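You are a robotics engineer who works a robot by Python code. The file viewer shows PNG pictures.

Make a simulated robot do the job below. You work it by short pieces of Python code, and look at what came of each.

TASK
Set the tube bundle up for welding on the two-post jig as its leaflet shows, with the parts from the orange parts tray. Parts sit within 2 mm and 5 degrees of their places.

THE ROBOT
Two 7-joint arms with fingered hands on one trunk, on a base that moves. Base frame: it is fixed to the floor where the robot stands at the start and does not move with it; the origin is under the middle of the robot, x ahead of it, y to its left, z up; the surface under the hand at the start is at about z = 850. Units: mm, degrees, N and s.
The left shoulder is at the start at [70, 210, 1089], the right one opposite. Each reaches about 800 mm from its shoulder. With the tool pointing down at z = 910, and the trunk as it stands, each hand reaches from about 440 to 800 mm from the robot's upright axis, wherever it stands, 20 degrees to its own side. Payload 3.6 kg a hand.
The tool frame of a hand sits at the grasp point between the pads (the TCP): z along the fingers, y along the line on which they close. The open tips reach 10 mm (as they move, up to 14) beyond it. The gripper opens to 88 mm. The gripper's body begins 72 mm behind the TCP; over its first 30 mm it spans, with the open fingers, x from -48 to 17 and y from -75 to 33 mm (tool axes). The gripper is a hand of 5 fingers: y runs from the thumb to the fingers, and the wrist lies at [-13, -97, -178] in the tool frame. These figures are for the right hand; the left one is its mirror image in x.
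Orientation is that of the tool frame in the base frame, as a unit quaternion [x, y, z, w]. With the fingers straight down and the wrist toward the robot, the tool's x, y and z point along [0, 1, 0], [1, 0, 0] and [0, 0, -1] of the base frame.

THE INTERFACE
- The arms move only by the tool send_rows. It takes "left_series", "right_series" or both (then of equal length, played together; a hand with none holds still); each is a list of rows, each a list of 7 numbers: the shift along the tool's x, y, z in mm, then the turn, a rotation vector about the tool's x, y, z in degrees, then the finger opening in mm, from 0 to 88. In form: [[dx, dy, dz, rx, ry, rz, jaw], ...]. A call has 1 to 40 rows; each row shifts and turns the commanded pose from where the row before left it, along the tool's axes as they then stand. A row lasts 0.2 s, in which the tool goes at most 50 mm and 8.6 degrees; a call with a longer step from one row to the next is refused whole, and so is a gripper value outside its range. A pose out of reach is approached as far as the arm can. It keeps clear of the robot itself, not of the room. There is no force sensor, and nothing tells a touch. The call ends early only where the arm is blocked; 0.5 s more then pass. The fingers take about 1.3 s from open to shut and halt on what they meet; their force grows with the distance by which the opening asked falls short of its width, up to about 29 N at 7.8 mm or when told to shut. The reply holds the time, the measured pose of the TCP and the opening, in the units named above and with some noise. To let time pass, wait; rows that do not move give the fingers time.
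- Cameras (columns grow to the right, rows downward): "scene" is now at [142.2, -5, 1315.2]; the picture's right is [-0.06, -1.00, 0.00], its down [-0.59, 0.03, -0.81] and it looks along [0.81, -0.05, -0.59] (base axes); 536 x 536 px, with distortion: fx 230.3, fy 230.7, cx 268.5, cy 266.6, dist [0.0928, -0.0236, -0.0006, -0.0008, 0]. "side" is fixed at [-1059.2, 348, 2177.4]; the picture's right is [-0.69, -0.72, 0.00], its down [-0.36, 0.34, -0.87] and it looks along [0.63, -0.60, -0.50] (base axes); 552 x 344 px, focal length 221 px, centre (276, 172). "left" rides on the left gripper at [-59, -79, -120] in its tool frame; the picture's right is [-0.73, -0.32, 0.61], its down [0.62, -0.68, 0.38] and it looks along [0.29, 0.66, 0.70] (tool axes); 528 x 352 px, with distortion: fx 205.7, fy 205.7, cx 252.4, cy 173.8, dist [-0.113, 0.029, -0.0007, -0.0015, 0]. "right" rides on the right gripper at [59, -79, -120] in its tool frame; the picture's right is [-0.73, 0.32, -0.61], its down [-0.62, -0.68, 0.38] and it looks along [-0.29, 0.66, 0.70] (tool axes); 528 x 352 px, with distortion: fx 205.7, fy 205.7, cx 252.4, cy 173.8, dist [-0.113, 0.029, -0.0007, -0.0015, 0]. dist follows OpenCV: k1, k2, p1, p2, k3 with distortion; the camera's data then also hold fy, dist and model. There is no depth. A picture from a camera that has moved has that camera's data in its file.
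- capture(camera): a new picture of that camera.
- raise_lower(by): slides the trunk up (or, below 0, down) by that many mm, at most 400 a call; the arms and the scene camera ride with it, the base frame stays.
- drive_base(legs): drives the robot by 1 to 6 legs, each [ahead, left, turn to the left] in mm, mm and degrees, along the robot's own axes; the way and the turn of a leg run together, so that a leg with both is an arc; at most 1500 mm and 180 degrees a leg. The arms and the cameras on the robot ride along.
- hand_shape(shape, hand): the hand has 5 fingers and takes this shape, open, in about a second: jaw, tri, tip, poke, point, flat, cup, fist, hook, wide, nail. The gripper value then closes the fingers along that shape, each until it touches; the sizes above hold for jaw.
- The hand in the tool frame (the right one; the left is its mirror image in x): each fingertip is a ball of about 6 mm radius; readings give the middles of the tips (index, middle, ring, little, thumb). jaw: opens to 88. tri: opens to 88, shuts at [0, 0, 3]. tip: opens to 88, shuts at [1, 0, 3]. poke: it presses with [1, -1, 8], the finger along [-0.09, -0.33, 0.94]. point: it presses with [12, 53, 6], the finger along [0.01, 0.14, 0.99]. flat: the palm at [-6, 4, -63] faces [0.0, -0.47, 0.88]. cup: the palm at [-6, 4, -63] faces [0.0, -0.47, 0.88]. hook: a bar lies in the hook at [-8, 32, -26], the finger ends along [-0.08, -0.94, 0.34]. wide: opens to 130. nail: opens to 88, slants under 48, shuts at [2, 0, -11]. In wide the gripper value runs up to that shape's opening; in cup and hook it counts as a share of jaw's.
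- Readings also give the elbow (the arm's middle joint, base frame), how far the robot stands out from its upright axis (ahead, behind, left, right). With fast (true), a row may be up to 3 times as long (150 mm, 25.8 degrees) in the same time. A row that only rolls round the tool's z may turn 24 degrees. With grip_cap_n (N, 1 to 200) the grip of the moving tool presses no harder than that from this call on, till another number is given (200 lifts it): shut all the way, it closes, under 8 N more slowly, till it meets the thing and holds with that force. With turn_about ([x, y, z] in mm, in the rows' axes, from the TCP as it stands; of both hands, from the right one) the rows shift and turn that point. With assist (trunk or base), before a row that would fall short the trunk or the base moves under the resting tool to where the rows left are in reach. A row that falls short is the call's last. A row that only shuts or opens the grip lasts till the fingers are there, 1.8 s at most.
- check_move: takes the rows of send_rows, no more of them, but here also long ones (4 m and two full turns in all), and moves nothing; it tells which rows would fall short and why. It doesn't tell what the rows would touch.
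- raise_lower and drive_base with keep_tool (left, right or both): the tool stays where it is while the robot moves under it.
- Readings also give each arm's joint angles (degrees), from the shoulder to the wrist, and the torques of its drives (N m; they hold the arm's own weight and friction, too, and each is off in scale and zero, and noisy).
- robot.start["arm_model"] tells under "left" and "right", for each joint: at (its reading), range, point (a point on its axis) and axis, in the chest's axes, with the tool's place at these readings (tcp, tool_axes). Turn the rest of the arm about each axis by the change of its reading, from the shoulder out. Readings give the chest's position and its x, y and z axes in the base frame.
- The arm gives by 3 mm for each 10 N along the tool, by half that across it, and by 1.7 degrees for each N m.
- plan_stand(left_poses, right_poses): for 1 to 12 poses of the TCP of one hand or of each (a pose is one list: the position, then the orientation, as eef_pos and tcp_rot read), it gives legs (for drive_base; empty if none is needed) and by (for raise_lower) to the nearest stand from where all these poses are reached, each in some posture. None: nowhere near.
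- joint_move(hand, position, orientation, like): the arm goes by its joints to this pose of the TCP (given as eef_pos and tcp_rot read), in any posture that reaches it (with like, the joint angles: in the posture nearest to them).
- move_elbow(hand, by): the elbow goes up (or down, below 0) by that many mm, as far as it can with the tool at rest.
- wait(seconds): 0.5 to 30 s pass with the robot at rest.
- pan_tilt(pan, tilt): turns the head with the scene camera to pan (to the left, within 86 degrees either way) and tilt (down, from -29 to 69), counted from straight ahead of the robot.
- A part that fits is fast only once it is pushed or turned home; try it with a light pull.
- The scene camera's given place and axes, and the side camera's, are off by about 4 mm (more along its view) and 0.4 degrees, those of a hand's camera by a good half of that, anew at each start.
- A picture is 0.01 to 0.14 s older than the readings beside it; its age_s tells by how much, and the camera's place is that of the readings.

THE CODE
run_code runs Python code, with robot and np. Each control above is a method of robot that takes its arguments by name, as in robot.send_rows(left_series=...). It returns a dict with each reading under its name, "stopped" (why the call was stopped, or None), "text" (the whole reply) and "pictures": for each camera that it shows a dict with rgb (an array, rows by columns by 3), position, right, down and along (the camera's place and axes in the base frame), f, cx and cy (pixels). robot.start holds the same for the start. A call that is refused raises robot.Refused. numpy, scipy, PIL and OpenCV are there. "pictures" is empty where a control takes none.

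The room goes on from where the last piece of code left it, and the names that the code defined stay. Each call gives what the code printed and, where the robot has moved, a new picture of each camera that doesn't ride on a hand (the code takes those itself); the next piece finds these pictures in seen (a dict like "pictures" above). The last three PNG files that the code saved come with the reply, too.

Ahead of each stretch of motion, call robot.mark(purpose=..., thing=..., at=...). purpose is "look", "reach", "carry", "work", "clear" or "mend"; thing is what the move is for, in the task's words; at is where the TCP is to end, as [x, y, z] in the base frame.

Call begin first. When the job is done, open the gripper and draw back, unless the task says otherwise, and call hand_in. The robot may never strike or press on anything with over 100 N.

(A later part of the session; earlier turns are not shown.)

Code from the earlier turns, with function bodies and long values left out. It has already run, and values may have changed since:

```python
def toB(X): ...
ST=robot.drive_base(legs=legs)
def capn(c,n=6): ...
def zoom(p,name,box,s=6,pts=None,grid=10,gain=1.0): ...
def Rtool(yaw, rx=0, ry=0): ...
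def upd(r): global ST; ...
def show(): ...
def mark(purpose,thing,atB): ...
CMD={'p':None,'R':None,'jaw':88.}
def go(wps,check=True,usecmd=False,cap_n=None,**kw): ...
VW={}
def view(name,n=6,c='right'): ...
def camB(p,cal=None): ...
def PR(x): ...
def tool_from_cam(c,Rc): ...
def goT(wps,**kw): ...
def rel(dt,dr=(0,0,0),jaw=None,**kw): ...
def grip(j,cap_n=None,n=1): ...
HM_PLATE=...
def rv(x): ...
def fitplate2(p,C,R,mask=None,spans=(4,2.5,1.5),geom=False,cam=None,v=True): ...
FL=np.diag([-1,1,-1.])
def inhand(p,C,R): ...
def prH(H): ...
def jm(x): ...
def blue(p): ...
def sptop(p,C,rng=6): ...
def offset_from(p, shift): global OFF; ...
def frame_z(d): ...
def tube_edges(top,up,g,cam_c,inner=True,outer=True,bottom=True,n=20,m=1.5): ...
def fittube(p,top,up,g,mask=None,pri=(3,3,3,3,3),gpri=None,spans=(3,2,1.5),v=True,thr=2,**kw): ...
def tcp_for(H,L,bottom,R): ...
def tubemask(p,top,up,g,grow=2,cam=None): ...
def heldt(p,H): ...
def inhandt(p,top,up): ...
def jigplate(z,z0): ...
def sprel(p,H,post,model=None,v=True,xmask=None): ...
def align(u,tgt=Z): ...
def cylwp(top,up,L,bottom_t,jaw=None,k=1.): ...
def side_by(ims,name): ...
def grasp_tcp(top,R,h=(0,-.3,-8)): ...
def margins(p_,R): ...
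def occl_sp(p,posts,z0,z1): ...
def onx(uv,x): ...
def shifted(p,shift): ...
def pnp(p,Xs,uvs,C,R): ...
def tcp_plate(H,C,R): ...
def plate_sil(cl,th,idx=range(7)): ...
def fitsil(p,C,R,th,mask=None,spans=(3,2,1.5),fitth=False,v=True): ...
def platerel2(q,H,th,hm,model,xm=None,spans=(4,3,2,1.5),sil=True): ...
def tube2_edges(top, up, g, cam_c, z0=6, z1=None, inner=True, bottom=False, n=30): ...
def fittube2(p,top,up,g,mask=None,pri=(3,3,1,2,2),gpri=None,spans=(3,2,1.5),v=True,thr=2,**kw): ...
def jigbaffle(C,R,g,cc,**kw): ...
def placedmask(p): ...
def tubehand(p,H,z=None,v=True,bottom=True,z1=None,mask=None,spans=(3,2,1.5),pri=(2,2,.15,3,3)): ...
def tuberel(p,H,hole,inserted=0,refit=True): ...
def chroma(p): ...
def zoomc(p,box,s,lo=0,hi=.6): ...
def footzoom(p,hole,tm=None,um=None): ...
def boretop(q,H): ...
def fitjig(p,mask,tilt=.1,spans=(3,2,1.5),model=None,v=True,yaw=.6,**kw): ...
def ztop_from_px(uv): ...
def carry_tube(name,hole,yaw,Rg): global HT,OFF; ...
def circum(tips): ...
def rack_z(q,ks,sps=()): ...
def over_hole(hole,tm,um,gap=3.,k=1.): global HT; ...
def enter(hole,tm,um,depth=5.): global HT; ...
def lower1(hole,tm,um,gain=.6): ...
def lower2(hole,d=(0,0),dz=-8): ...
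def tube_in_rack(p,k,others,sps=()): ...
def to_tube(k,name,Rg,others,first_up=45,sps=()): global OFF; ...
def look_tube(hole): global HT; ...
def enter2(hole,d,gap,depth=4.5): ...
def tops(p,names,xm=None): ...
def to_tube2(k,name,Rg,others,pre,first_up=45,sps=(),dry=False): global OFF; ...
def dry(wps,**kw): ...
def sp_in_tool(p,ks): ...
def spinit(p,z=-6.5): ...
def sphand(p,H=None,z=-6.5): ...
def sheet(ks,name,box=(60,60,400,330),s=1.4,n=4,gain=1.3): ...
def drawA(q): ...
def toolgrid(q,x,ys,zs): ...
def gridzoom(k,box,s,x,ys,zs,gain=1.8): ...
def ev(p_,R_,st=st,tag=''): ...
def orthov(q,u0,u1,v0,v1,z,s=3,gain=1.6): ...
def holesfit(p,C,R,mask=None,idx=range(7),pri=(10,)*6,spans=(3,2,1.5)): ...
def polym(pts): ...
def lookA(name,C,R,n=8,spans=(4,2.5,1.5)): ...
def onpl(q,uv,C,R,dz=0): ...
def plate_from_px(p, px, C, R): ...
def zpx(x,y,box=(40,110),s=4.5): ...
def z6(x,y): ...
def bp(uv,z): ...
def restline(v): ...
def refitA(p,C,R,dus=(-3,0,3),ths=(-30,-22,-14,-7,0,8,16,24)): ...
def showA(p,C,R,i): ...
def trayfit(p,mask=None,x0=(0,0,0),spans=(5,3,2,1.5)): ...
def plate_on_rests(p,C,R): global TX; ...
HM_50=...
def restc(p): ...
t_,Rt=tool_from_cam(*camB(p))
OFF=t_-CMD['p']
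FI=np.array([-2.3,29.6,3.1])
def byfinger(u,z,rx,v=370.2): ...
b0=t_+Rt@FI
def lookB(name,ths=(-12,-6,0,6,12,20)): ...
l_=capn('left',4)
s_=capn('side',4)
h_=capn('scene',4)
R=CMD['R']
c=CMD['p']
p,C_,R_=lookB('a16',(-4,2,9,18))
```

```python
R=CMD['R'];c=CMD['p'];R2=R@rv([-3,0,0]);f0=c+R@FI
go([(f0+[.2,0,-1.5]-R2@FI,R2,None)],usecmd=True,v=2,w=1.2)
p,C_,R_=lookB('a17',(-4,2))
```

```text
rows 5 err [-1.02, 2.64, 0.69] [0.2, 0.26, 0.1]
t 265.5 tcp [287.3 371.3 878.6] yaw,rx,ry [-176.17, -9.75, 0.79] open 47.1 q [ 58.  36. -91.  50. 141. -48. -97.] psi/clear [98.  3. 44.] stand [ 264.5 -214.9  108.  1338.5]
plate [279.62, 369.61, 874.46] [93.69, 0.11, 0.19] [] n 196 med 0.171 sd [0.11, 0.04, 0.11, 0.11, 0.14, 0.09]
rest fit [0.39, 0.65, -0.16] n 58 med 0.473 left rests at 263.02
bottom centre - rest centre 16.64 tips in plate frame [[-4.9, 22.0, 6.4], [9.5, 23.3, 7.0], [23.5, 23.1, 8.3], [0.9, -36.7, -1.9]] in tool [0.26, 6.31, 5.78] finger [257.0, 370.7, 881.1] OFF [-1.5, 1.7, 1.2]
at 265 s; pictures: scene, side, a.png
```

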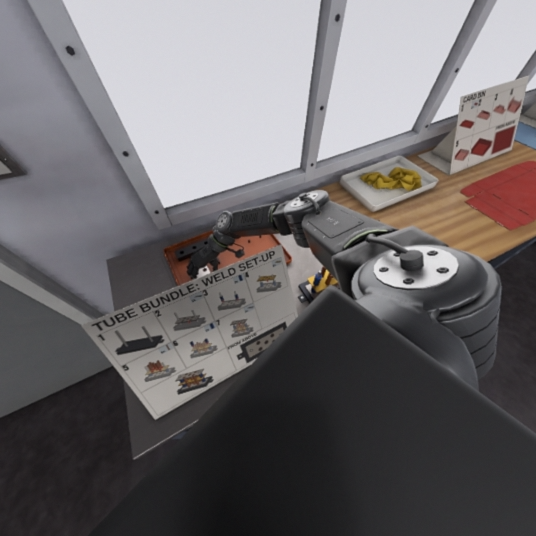

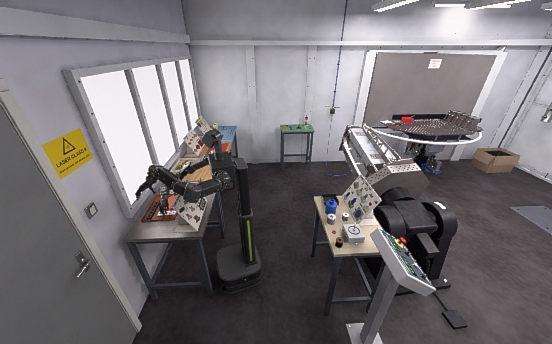

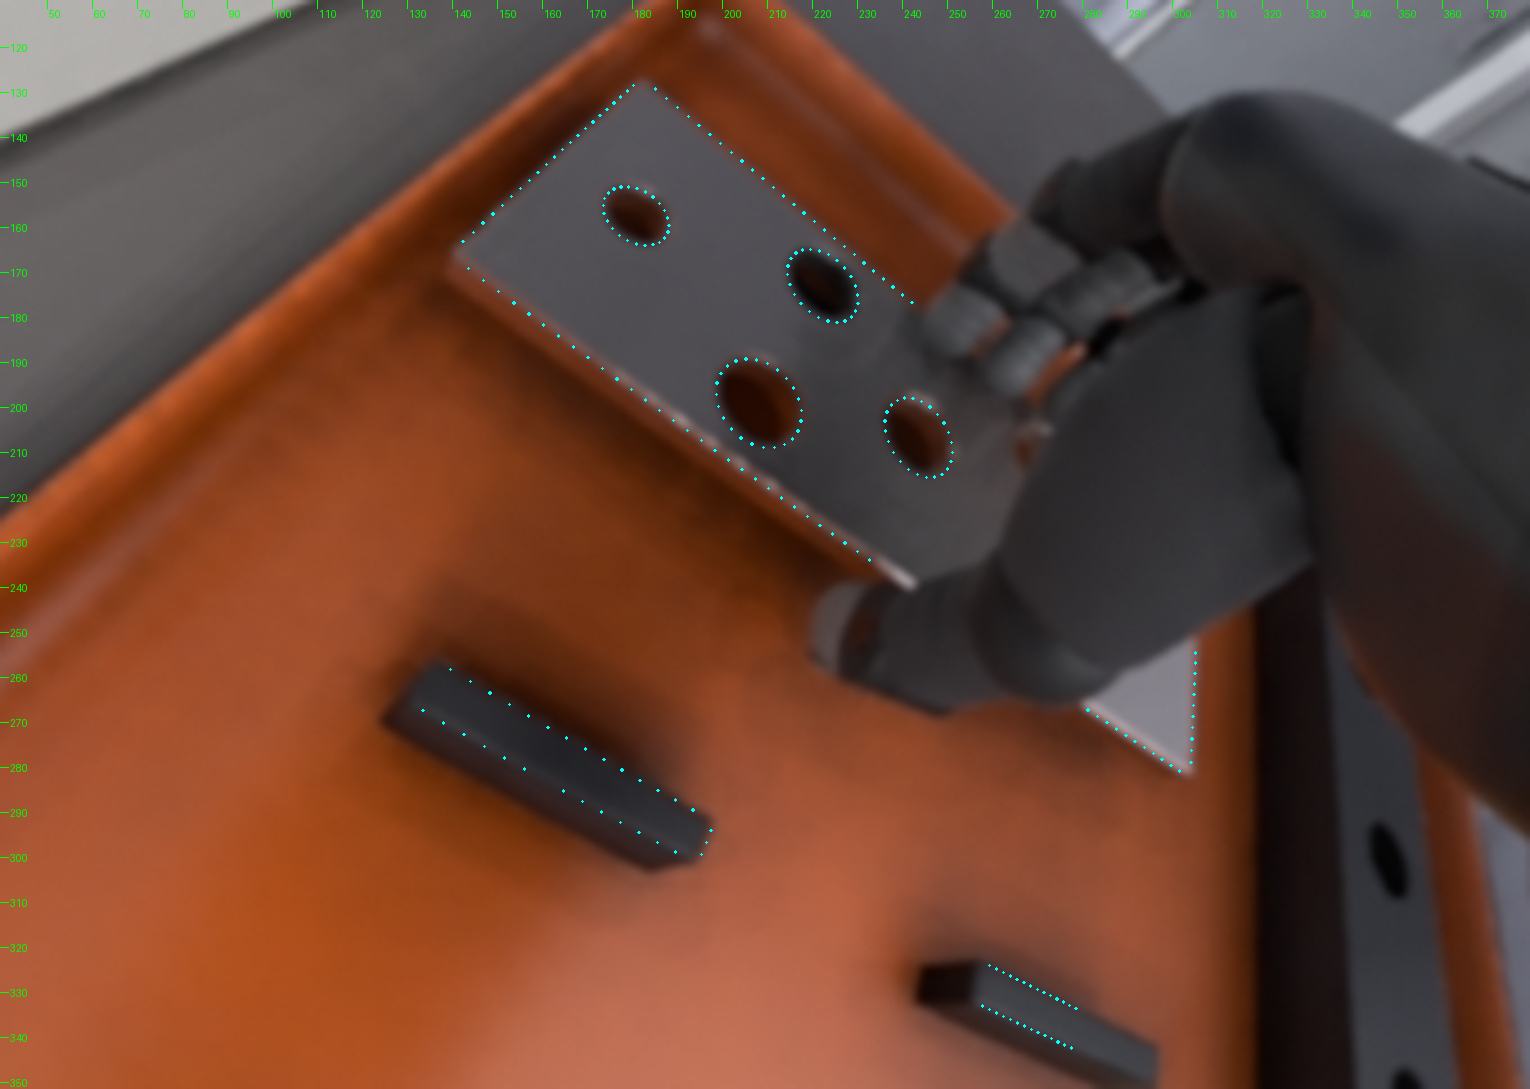

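```python
h_=capn('scene',3);zoom(h_,'b.png',(200,180,340,300),6,gain=1.6)
def headgap():
    h_=capn('scene',3);return zoom(h_,None,(200,180,340,300),6,gain=1.6)
im0=headgap();im0.save('b.png')
```

```text
at 265 s; pictures: b.png
```

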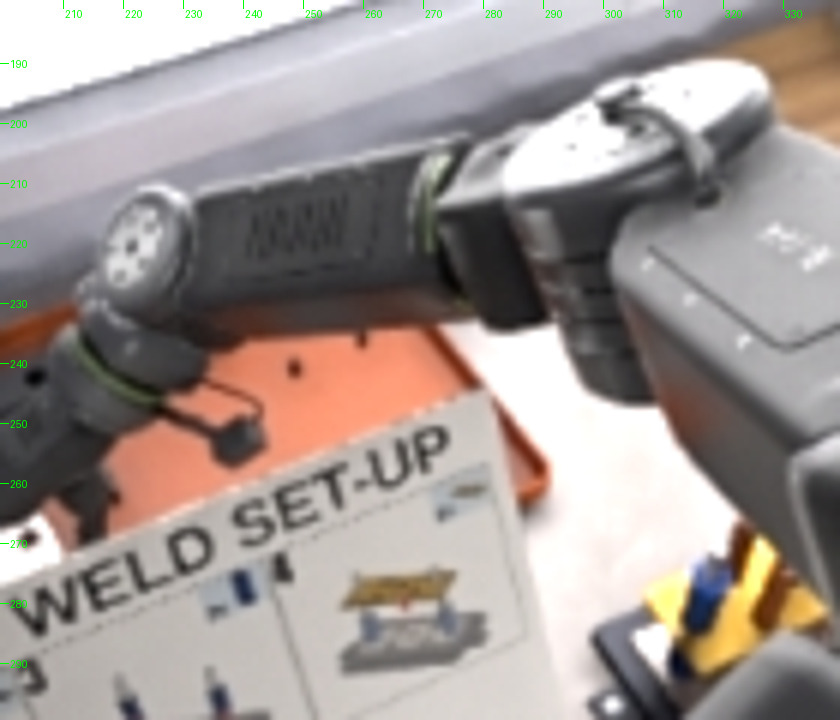

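```python
R=CMD['R'];c=CMD['p'];dv=-.065
go([(c+[-3,3*dv,.6],R,None),(c+[-10,10*dv,2.0],R,None),(c+[-14,14*dv,2.3],R,None)],usecmd=True,v=3,blend=1)
p,C_,R_=lookB('a18',(-6,0,6));headgap().save('b.png')
```

```text
rows 7 err [-2.07, 2.27, -1.11] [0.17, -0.1, 0.11]
t 267.5 tcp [272.3 370.  879.1] yaw,rx,ry [-176.18, -9.39, 0.84] open 44.6 q [ 58.  35. -92.  52. 139. -46. -94.] psi/clear [99.  4. 42.] stand [ 265.3 -212.6  108.  1339. ]
plate [269.65, 368.39, 873.85] [93.4, -0.04, 1.99] [] n 199 med 0.17 sd [0.1, 0.04, 0.1, 0.1, 0.15, 0.08]
rest fit [-0.36, 0.63, 0.16] n 30 med 0.313 left rests at 262.27
bottom centre - rest centre 7.15 tips in plate frame [[-5.5, 24.3, 4.7], [8.4, 27.4, 5.5], [22.6, 20.0, 7.4], [-0.5, -31.4, -2.0]] in tool [-0.3, 1.79, 5.58] finger [242.5, 368.6, 880.9] OFF [-2.0, 0.6, -1.2]
at 267 s; pictures: scene, side, a.png, b.png
```

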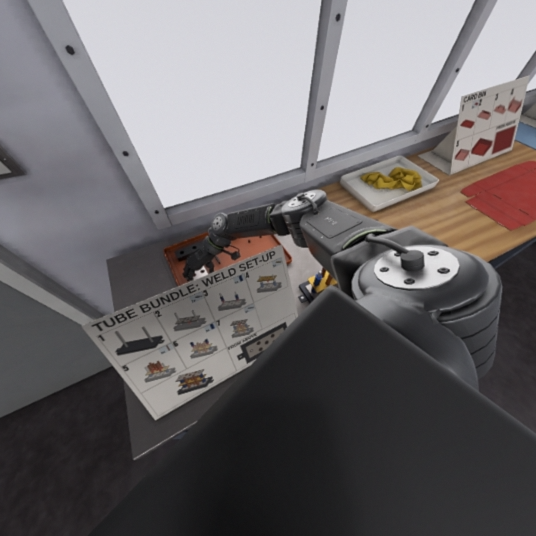

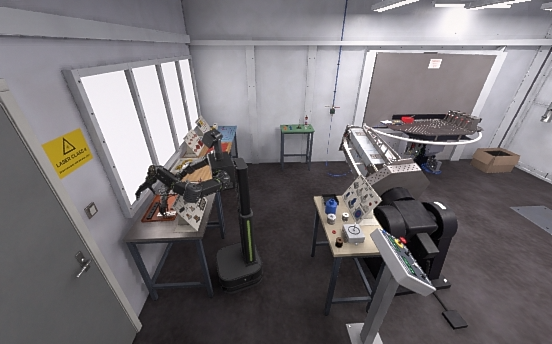

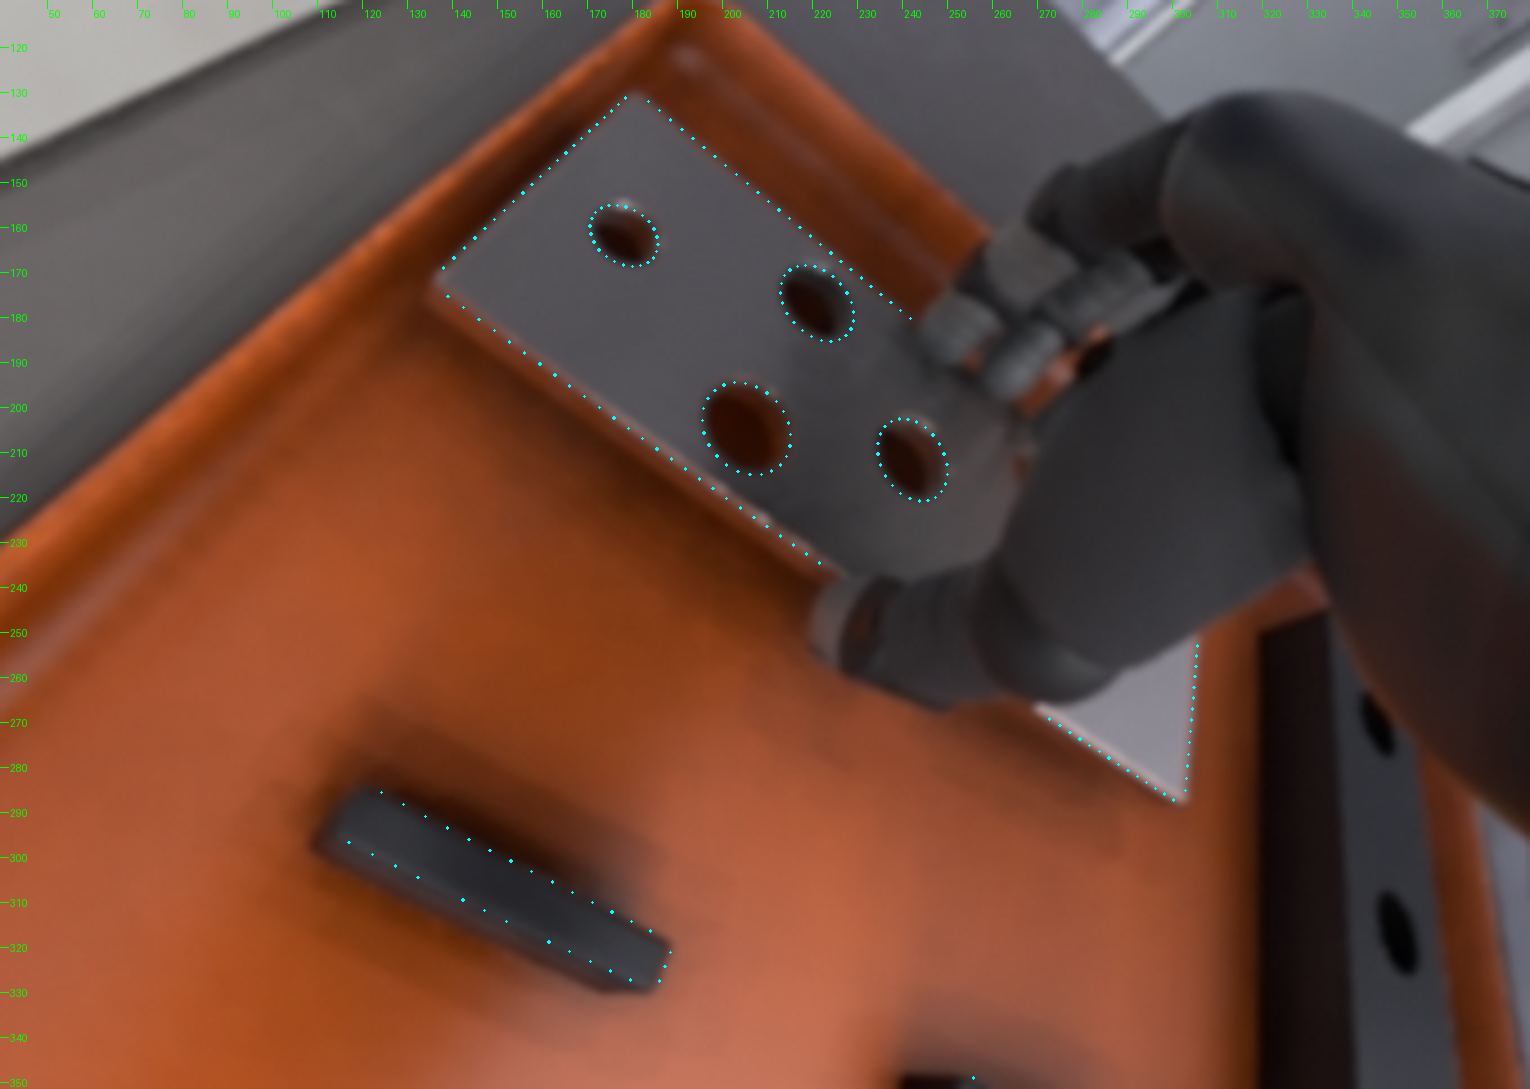

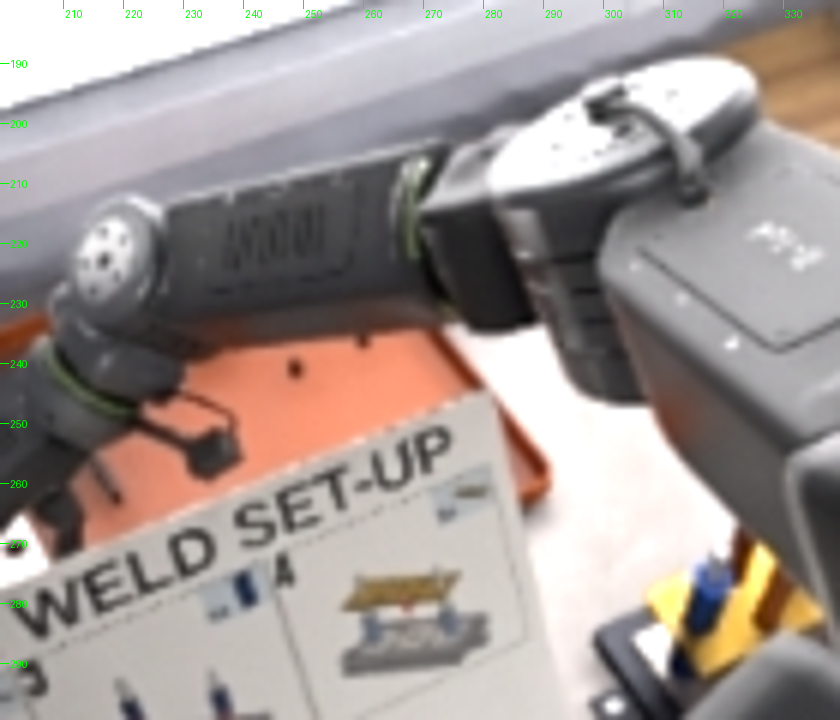

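```python
R=CMD['R'];c=CMD['p']
go([(c+[-7.2,7.2*dv,-.2],R,None)],usecmd=True,v=3)
p,C_,R_=lookB('a19',(-6,0,6));print(p['tips'].tolist())
```

```text
rows 4 err [-1.95, 0.83, -1.51] [0.23, -0.26, 0.05]
t 268.8 tcp [265.2 368.1 878.5] yaw,rx,ry [-176.22, -9.23, 0.79] open 44.9 q [ 58.  34. -92.  51. 139. -46. -94.] psi/clear [97.  1. 37.] stand [ 265.  -214.3  108.  1339.4]
plate [264.0, 367.04, 873.16] [93.48, 0.13, -0.5] [] n 199 med 0.151 sd [0.1, 0.04, 0.1, 0.1, 0.13, 0.08]
rest fit [0.05, -0.84, -0.58] n 31 med 0.425 left rests at 262.58
bottom centre - rest centre 1.36 tips in plate frame [[-4.6, 25.1, 4.5], [8.7, 28.1, 5.5], [22.9, 20.6, 7.1], [-0.2, -32.6, -3.8]] in tool [-0.02, 0.99, 4.27] finger [235.9, 367.5, 879.0] OFF [-1.5, -0.1, -2.8]
[[4.4, 26.5, 4.2], [-8.9, 29.6, 3.6], [-23.0, 22.4, 0.5], [-36.0, 23.8, -11.0], [0.4, -31.8, 2.4]]
at 269 s; pictures: scene, side, a.png
```

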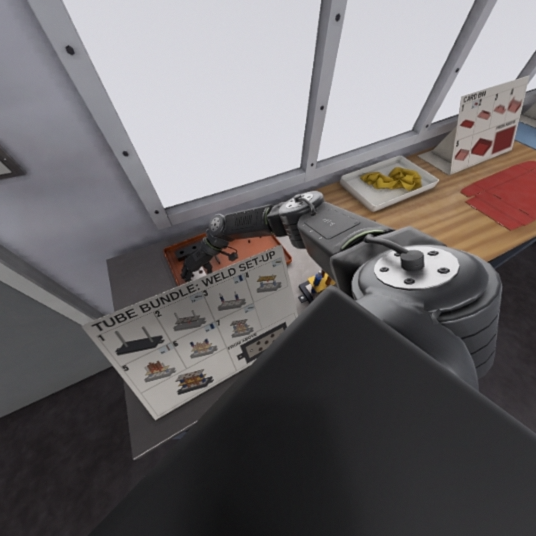

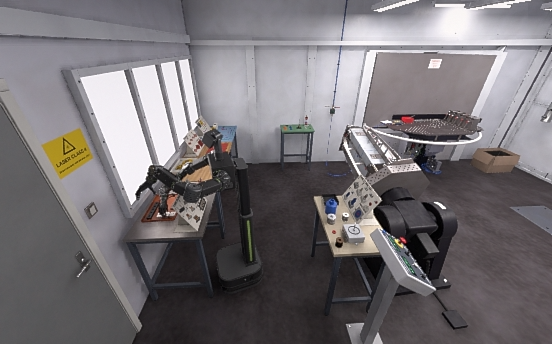

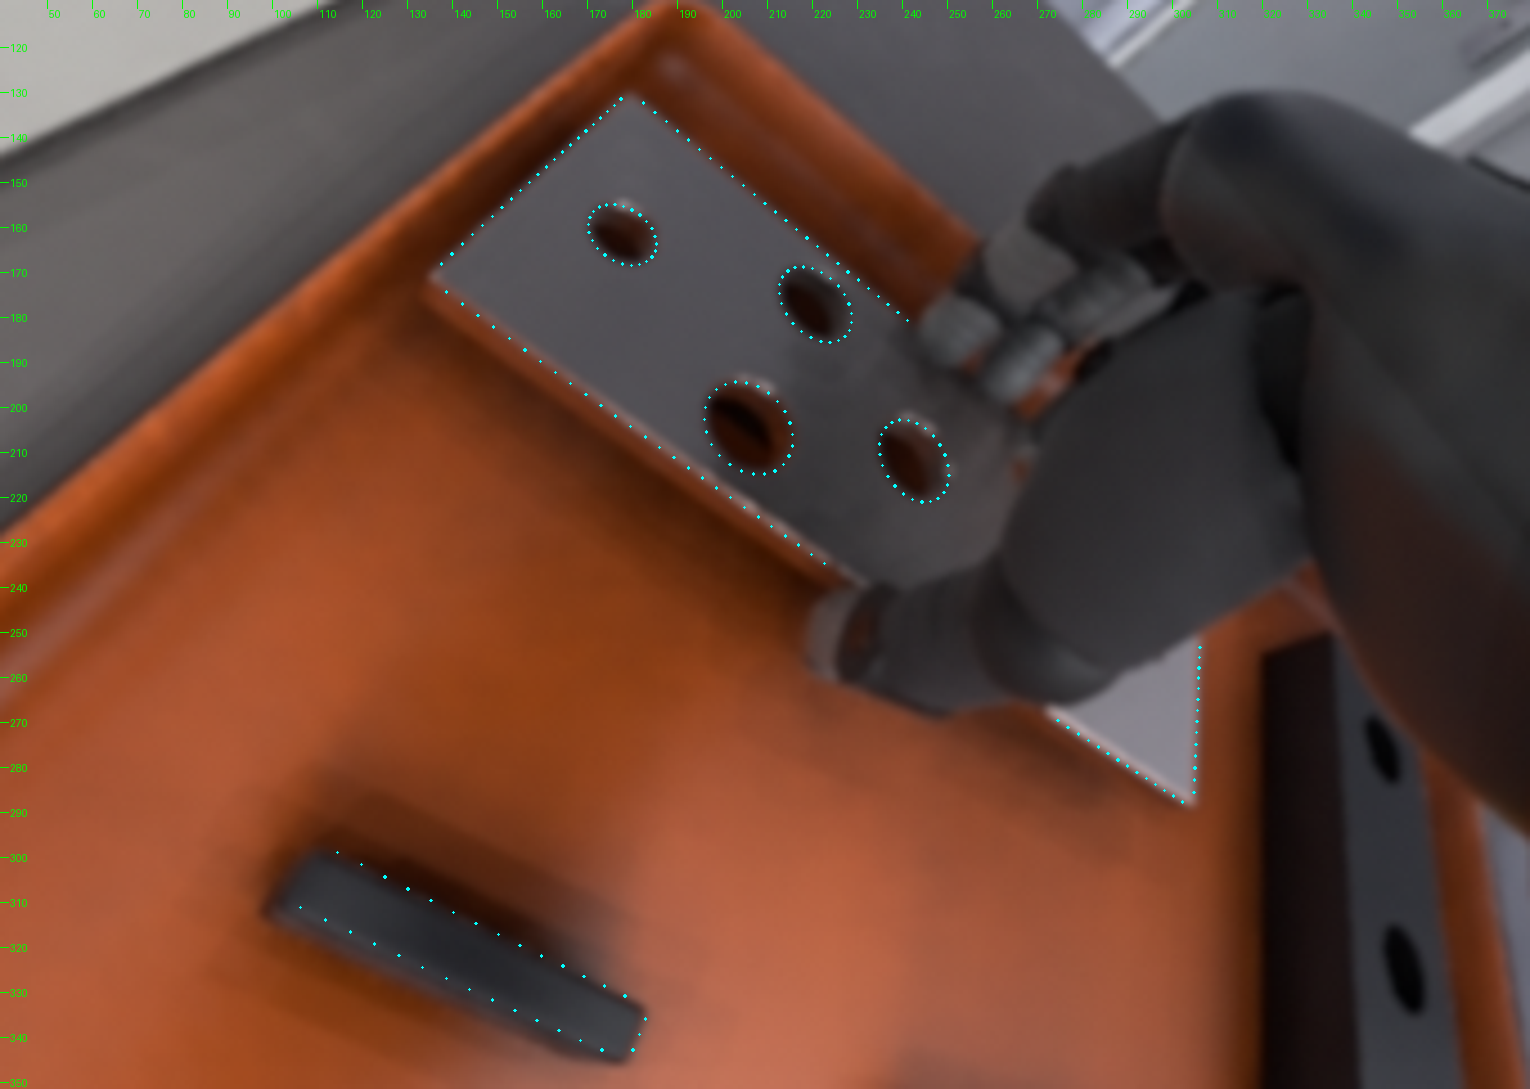

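```python
R=CMD['R'];d=R.T@np.array([-1.1,-.07,0.])
upd(robot.send_rows(right_series=[[*map(float,d/2),0,0,0,47.],[*map(float,d/2),0,0,0,47.],[0,0,0,0,0,0,47.],[0,0,0,0,0,0,47.],[0,0,0,0,0,0,68.]]));CMD['p']=CMD['p']+R@d;CMD['jaw']=68.;show();print(ST['right_fingertips'])
HM_68=HM_50|polym([(210,250),(226,240),(256,232),(290,260),(262,272),(244,282),(210,278)])|polym([(243,160),(270,138),(300,132),(300,180),(262,195),(243,185)])
_h=HM_50;HM_50=HM_68
p,C_,R_=lookB('a20',(-25,-6,0,6,25));HM_50=_h
```

```text
t 270.5 tcp [263.6 368.2 878.4] yaw,rx,ry [-176.18, -9.29, 0.89] open 68.6 q [ 58.  34. -92.  51. 139. -46. -94.] psi/clear [98.  3. 39.] stand [ 266.  -214.   108.  1339.2]
[[5.6, 40.2, 4.4], [-9.9, 39.8, 3.1], [-22.8, 39.6, -0.3], [-35.8, 41.1, -12.2], [0.0, -40.8, 3.1]]
plate [262.85, 367.3, 873.17] [93.58, 0.03, 0.38] [] n 202 med 0.176 sd [0.11, 0.05, 0.1, 0.11, 0.14, 0.08]
rest fit [0.06, -0.16, -0.56] n 28 med 0.308 left rests at 262.64
bottom centre - rest centre 0.08 tips in plate frame [[-6.2, 39.2, 6.1], [9.4, 38.7, 7.1], [22.3, 38.1, 10.3], [-0.1, -41.0, -5.5]] in tool [-0.32, 0.51, 4.15] finger [234.3, 367.3, 879.0] OFF [-2.0, -0.1, -2.8]
at 271 s; pictures: scene, side, a.png
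```

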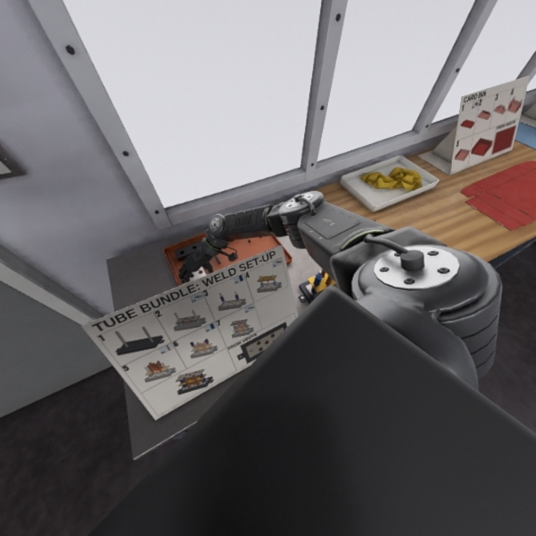

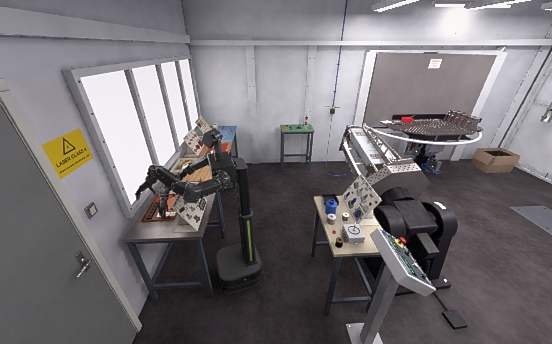

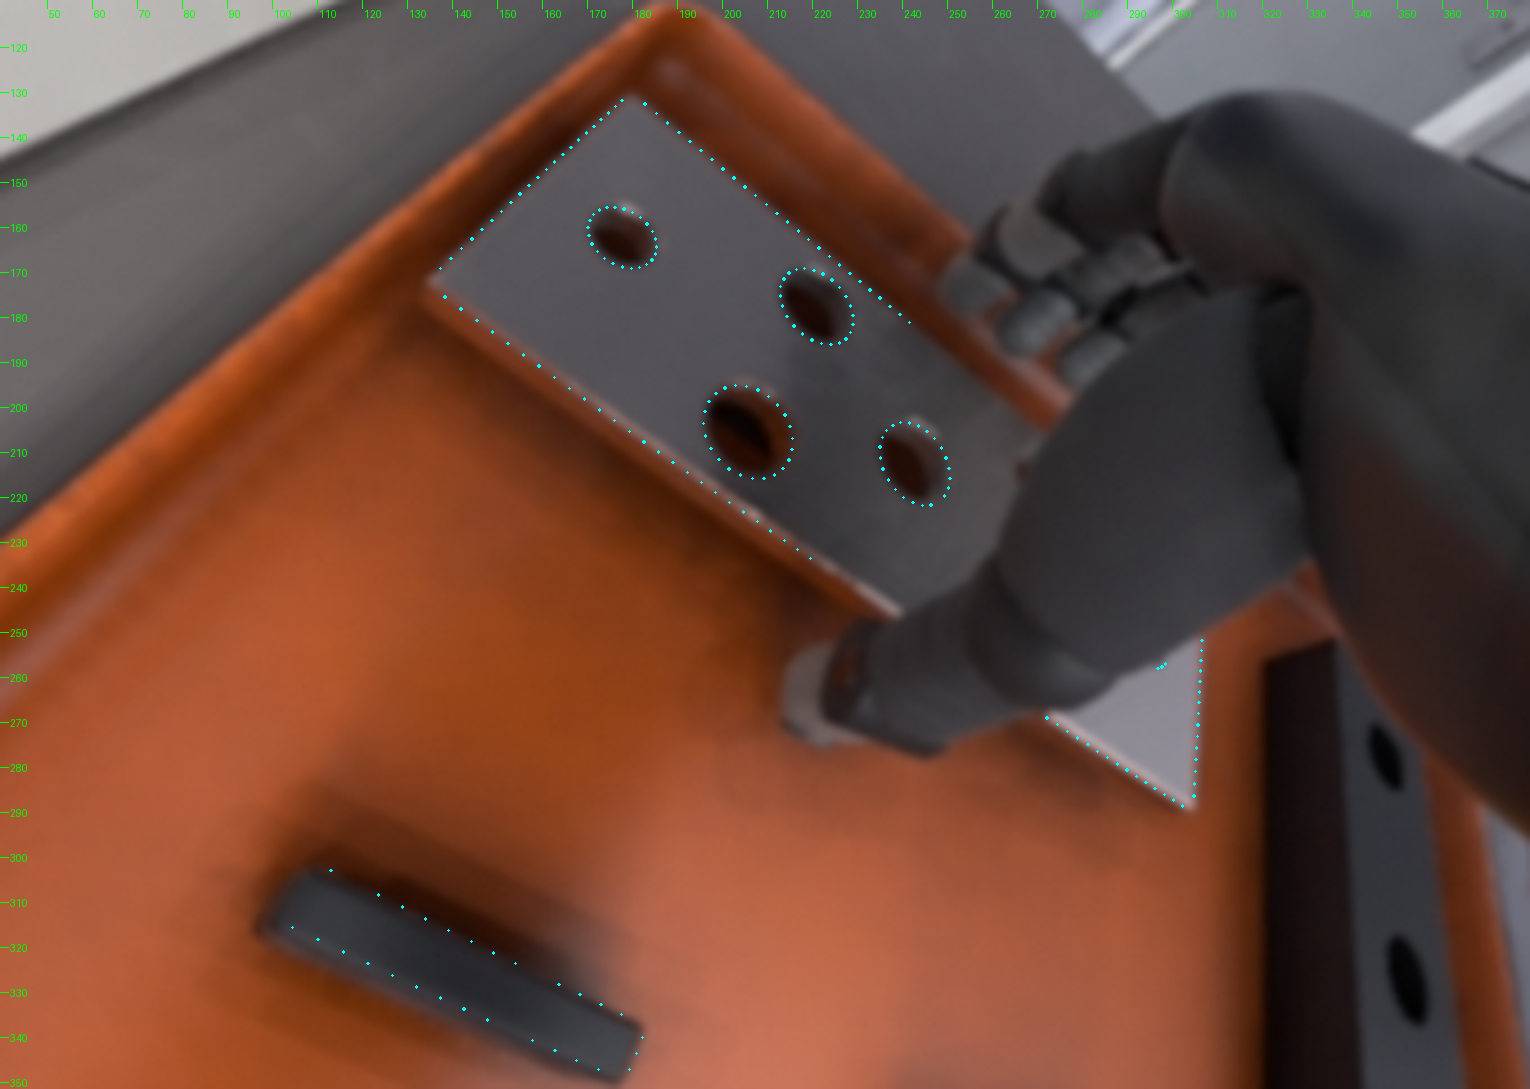

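```python
for k in ('b4','b5','j3'):
    q=VW[k];t_,Rt=tool_from_cam(*camB(q))
    C2,R2,_=fitplate2(q,t_+Rt@np.array([-5,-1 if k=='b4' else -2.5,-1.6]),Rt@FL,HM_PLATE,v=False);H2=inhand(q,C2,R2);print(k,end='');prH(H2);print('   tips in plate frame',((q['tips'][[0,1,2,4]]-H2[0])@H2[1]).round(1).tolist())
t_,Rt=tool_from_cam(*camB(p));OFF=np.array([-2.0,.2,-2.2])
Rg=Rtool(183.55,0,2.5);HGP=np.array([-4.,-1.2,-.7]);g=C_-Rg@HGP;print(g)
mark('reach','steel plate',g)
OFF=t_-CMD['p'];goT([(g+[0,0,.3],Rg,None)],v=4,w=2.5)
_h=HM_50;HM_50=HM_68
p,C_,R_=lookB('a21',(0,));HM_50=_h;prH(inhand(p,C_,R_));headgap().save('b.png')
```

```text
b4 in tool [-4.56, -0.13, -1.48] [0.33, -0.21, -0.21]
   tips in plate frame [[-9.9, 41.1, -5.6], [4.4, 40.7, -4.3], [18.5, 41.8, -1.2], [-4.4, -42.0, -4.4]]
b5 in tool [-4.8, -2.1, -1.64] [0.4, -0.21, 0.27]
   tips in plate frame [[-9.8, 29.1, -4.9], [4.2, 30.7, -3.9], [18.1, 29.4, -1.3], [-4.1, -30.8, -5.0]]
j3 in tool [-5.14, -1.99, -0.41] [-0.24, -0.2, 0.89]
   tips in plate frame [[-11.4, 30.0, -3.3], [3.4, 29.5, -3.5], [17.5, 30.7, -0.7], [-4.1, -31.0, -3.5]]
[261.9 363.2 872.6]
rows 6 err [-2.81, 1.77, -0.88] [-0.02, 0.09, -0.12]
t 272.1 tcp [261.1 365.1 874.9] yaw,rx,ry [-176.57, -0.09, 2.51] open 68.6 q [  64.   32. -100.   54.  131.  -43.  -80.] psi/clear [102.  19.  47.] stand [ 265.8 -214.   108.  1339.2]
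plate [262.28, 368.03, 874.17] [93.58, 0.14, -0.11] [] n 212 med 0.18 sd [0.08, 0.04, 0.1, 0.09, 0.17, 0.06]
rest fit [0.05, 1.2, 0.01] n 28 med 0.212 left rests at 262.72
bottom centre - rest centre -0.47 tips in plate frame [[-9.3, 41.8, -3.3], [6.2, 41.5, -2.6], [19.2, 41.3, 0.3], [-3.5, -39.1, -2.6]] in tool [-3.52, -1.64, 0.54] finger [231.2, 364.7, 871.8] OFF [-3.0, 1.1, -0.9]
 in tool [-3.52, -1.64, 0.54] [0.33, -2.26, 0.11]
at 272 s; pictures: scene, side, a.png, b.png
```

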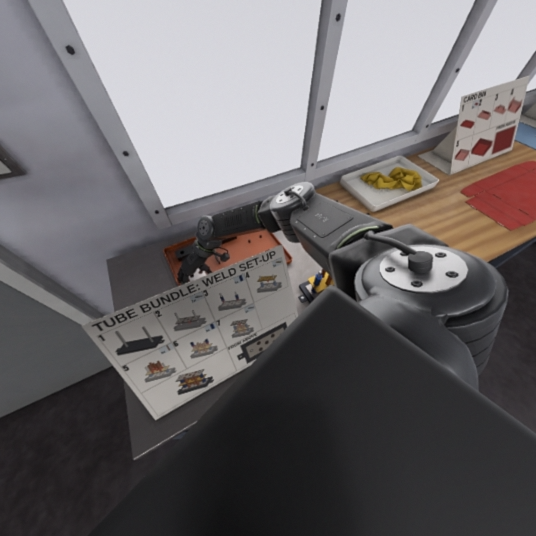

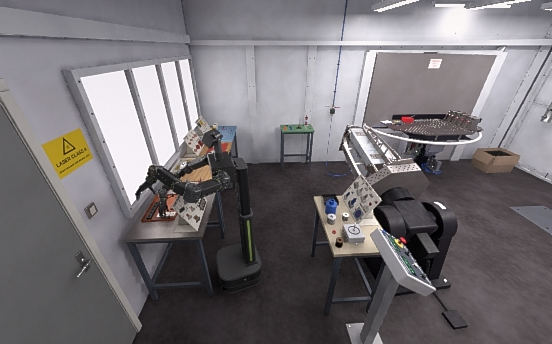

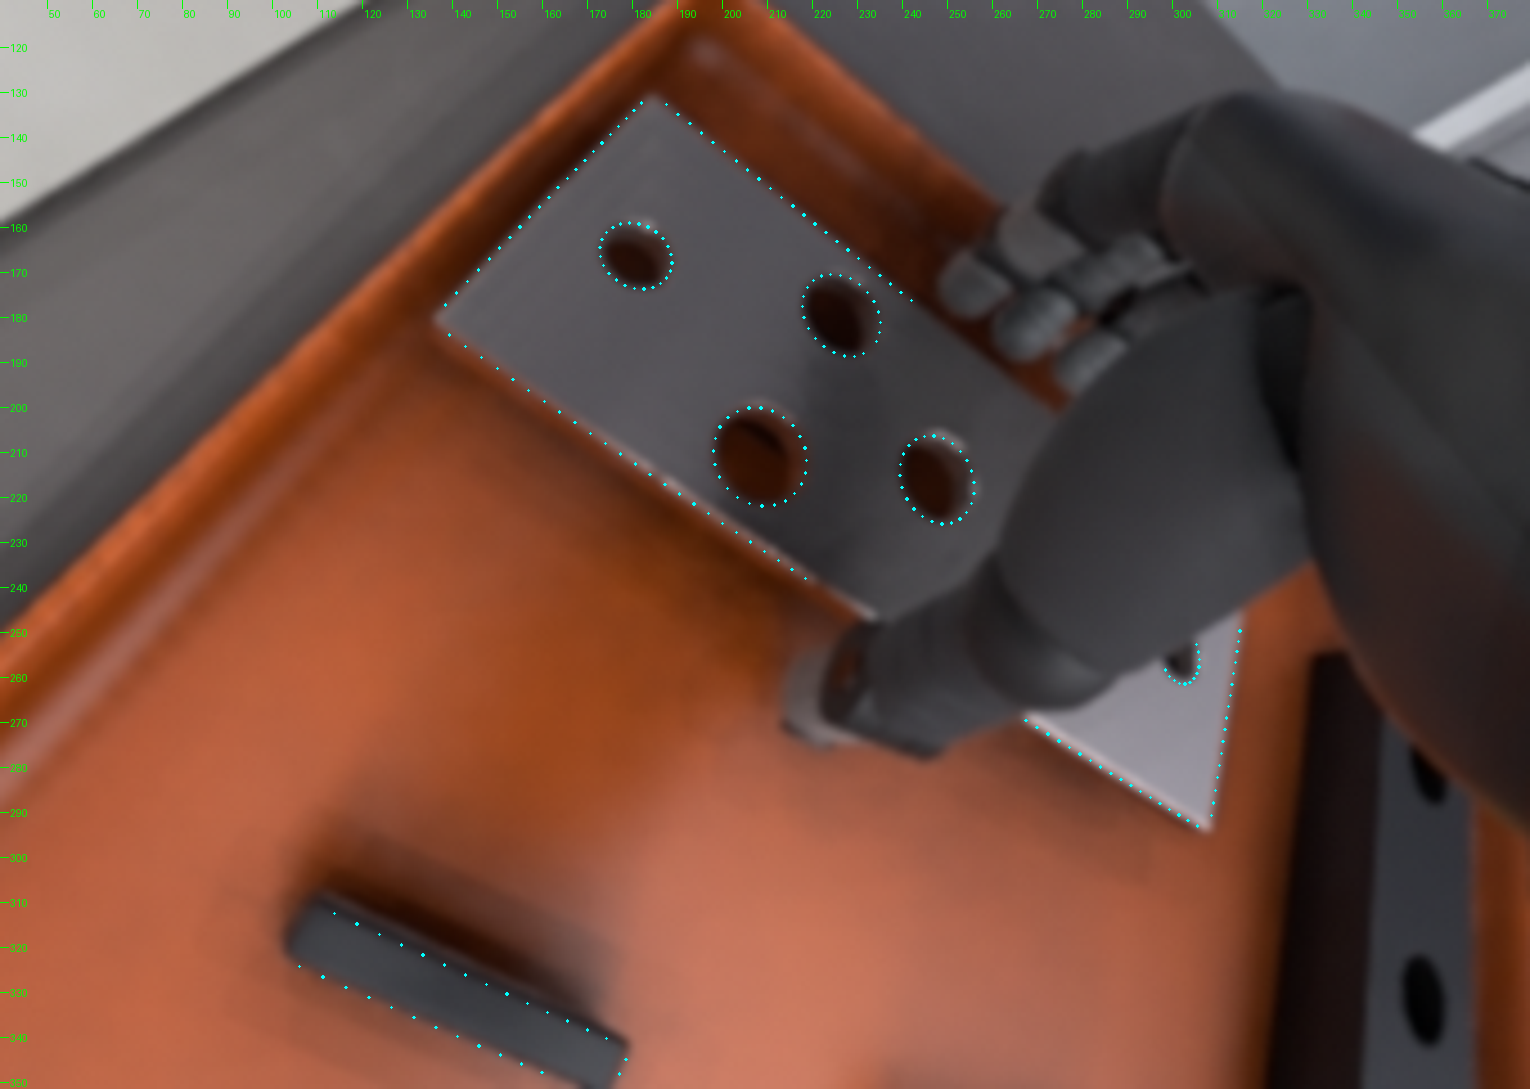

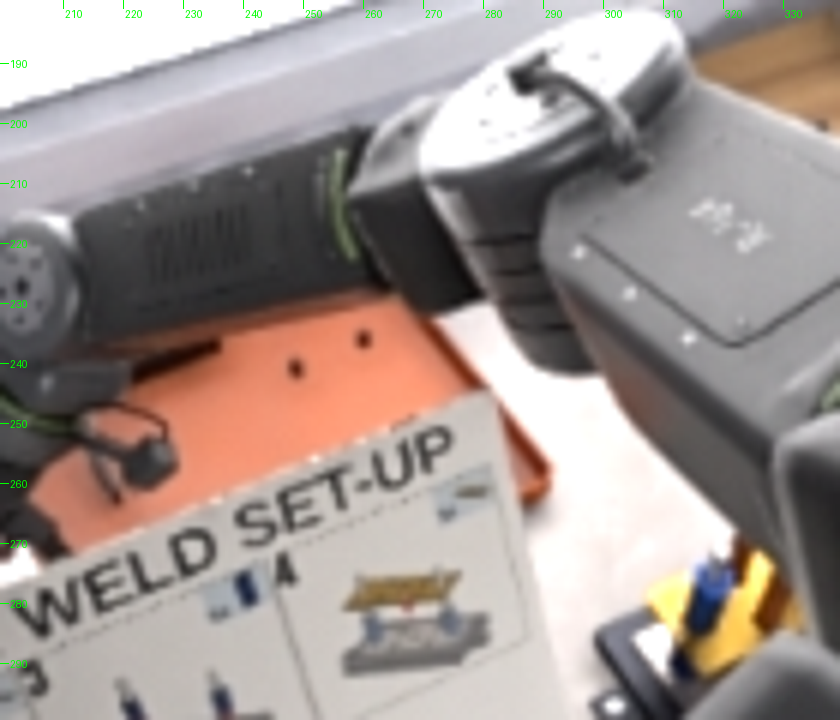

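```python
rel((0,-.4,1.6),v=6)
grip(0,20)
p=view('a22',8)
C_,R_,i=fitplate2(p,C_,R_,HM_50,spans=(4,3,2,1.5));HA=inhand(p,C_,R_);prH(HA);print('tips in plate frame',((p['tips']-HA[0])@HA[1]).round(1).tolist())
zoom(p,'a.png',(40,110,380,352),4.5,i['uv'],gain=1.3)
```

```text
rows 1 err [-3.33, 2.11, -1.58] [-0.02, 0.09, -0.12]
t 272.7 tcp [261.  365.4 872.6] yaw,rx,ry [-176.57, -0.09, 2.51] open 68.6 q [  63.   32. -100.   53.  131.  -43.  -80.] psi/clear [102.  18.  47.] stand [ 265.8 -214.   108.  1339.2]
t 274.2 tcp [261.2 365.2 872.3] yaw,rx,ry [-176.57, -0.09, 2.51] open 49.7 q [  63.   32. -100.   53.  131.  -43.  -80.] psi/clear [103.  18.  47.] stand [ 265.8 -214.   108.  1339.2]
[[5.1, 27.7, 4.4], [-9.1, 29.0, 3.4], [-23.2, 28.0, -0.4], [-35.8, 22.7, -10.1], [-0.2, -35.2, 2.0]]
plate [265.44, 368.01, 873.23] [92.45, 0.17, -0.12] [] n 218 med 0.178 sd [0.07, 0.04, 0.09, 0.08, 0.15, 0.05]
 in tool [-4.29, -3.64, -1.42] [0.2, -2.31, 1.12]
tips in plate frame [[-10.2, 31.2, -5.3], [4.0, 32.7, -4.9], [18.2, 32.0, -1.7], [31.3, 26.9, 7.5], [-3.6, -31.6, -3.4]]
at 274 s; pictures: scene, side, a.png
```

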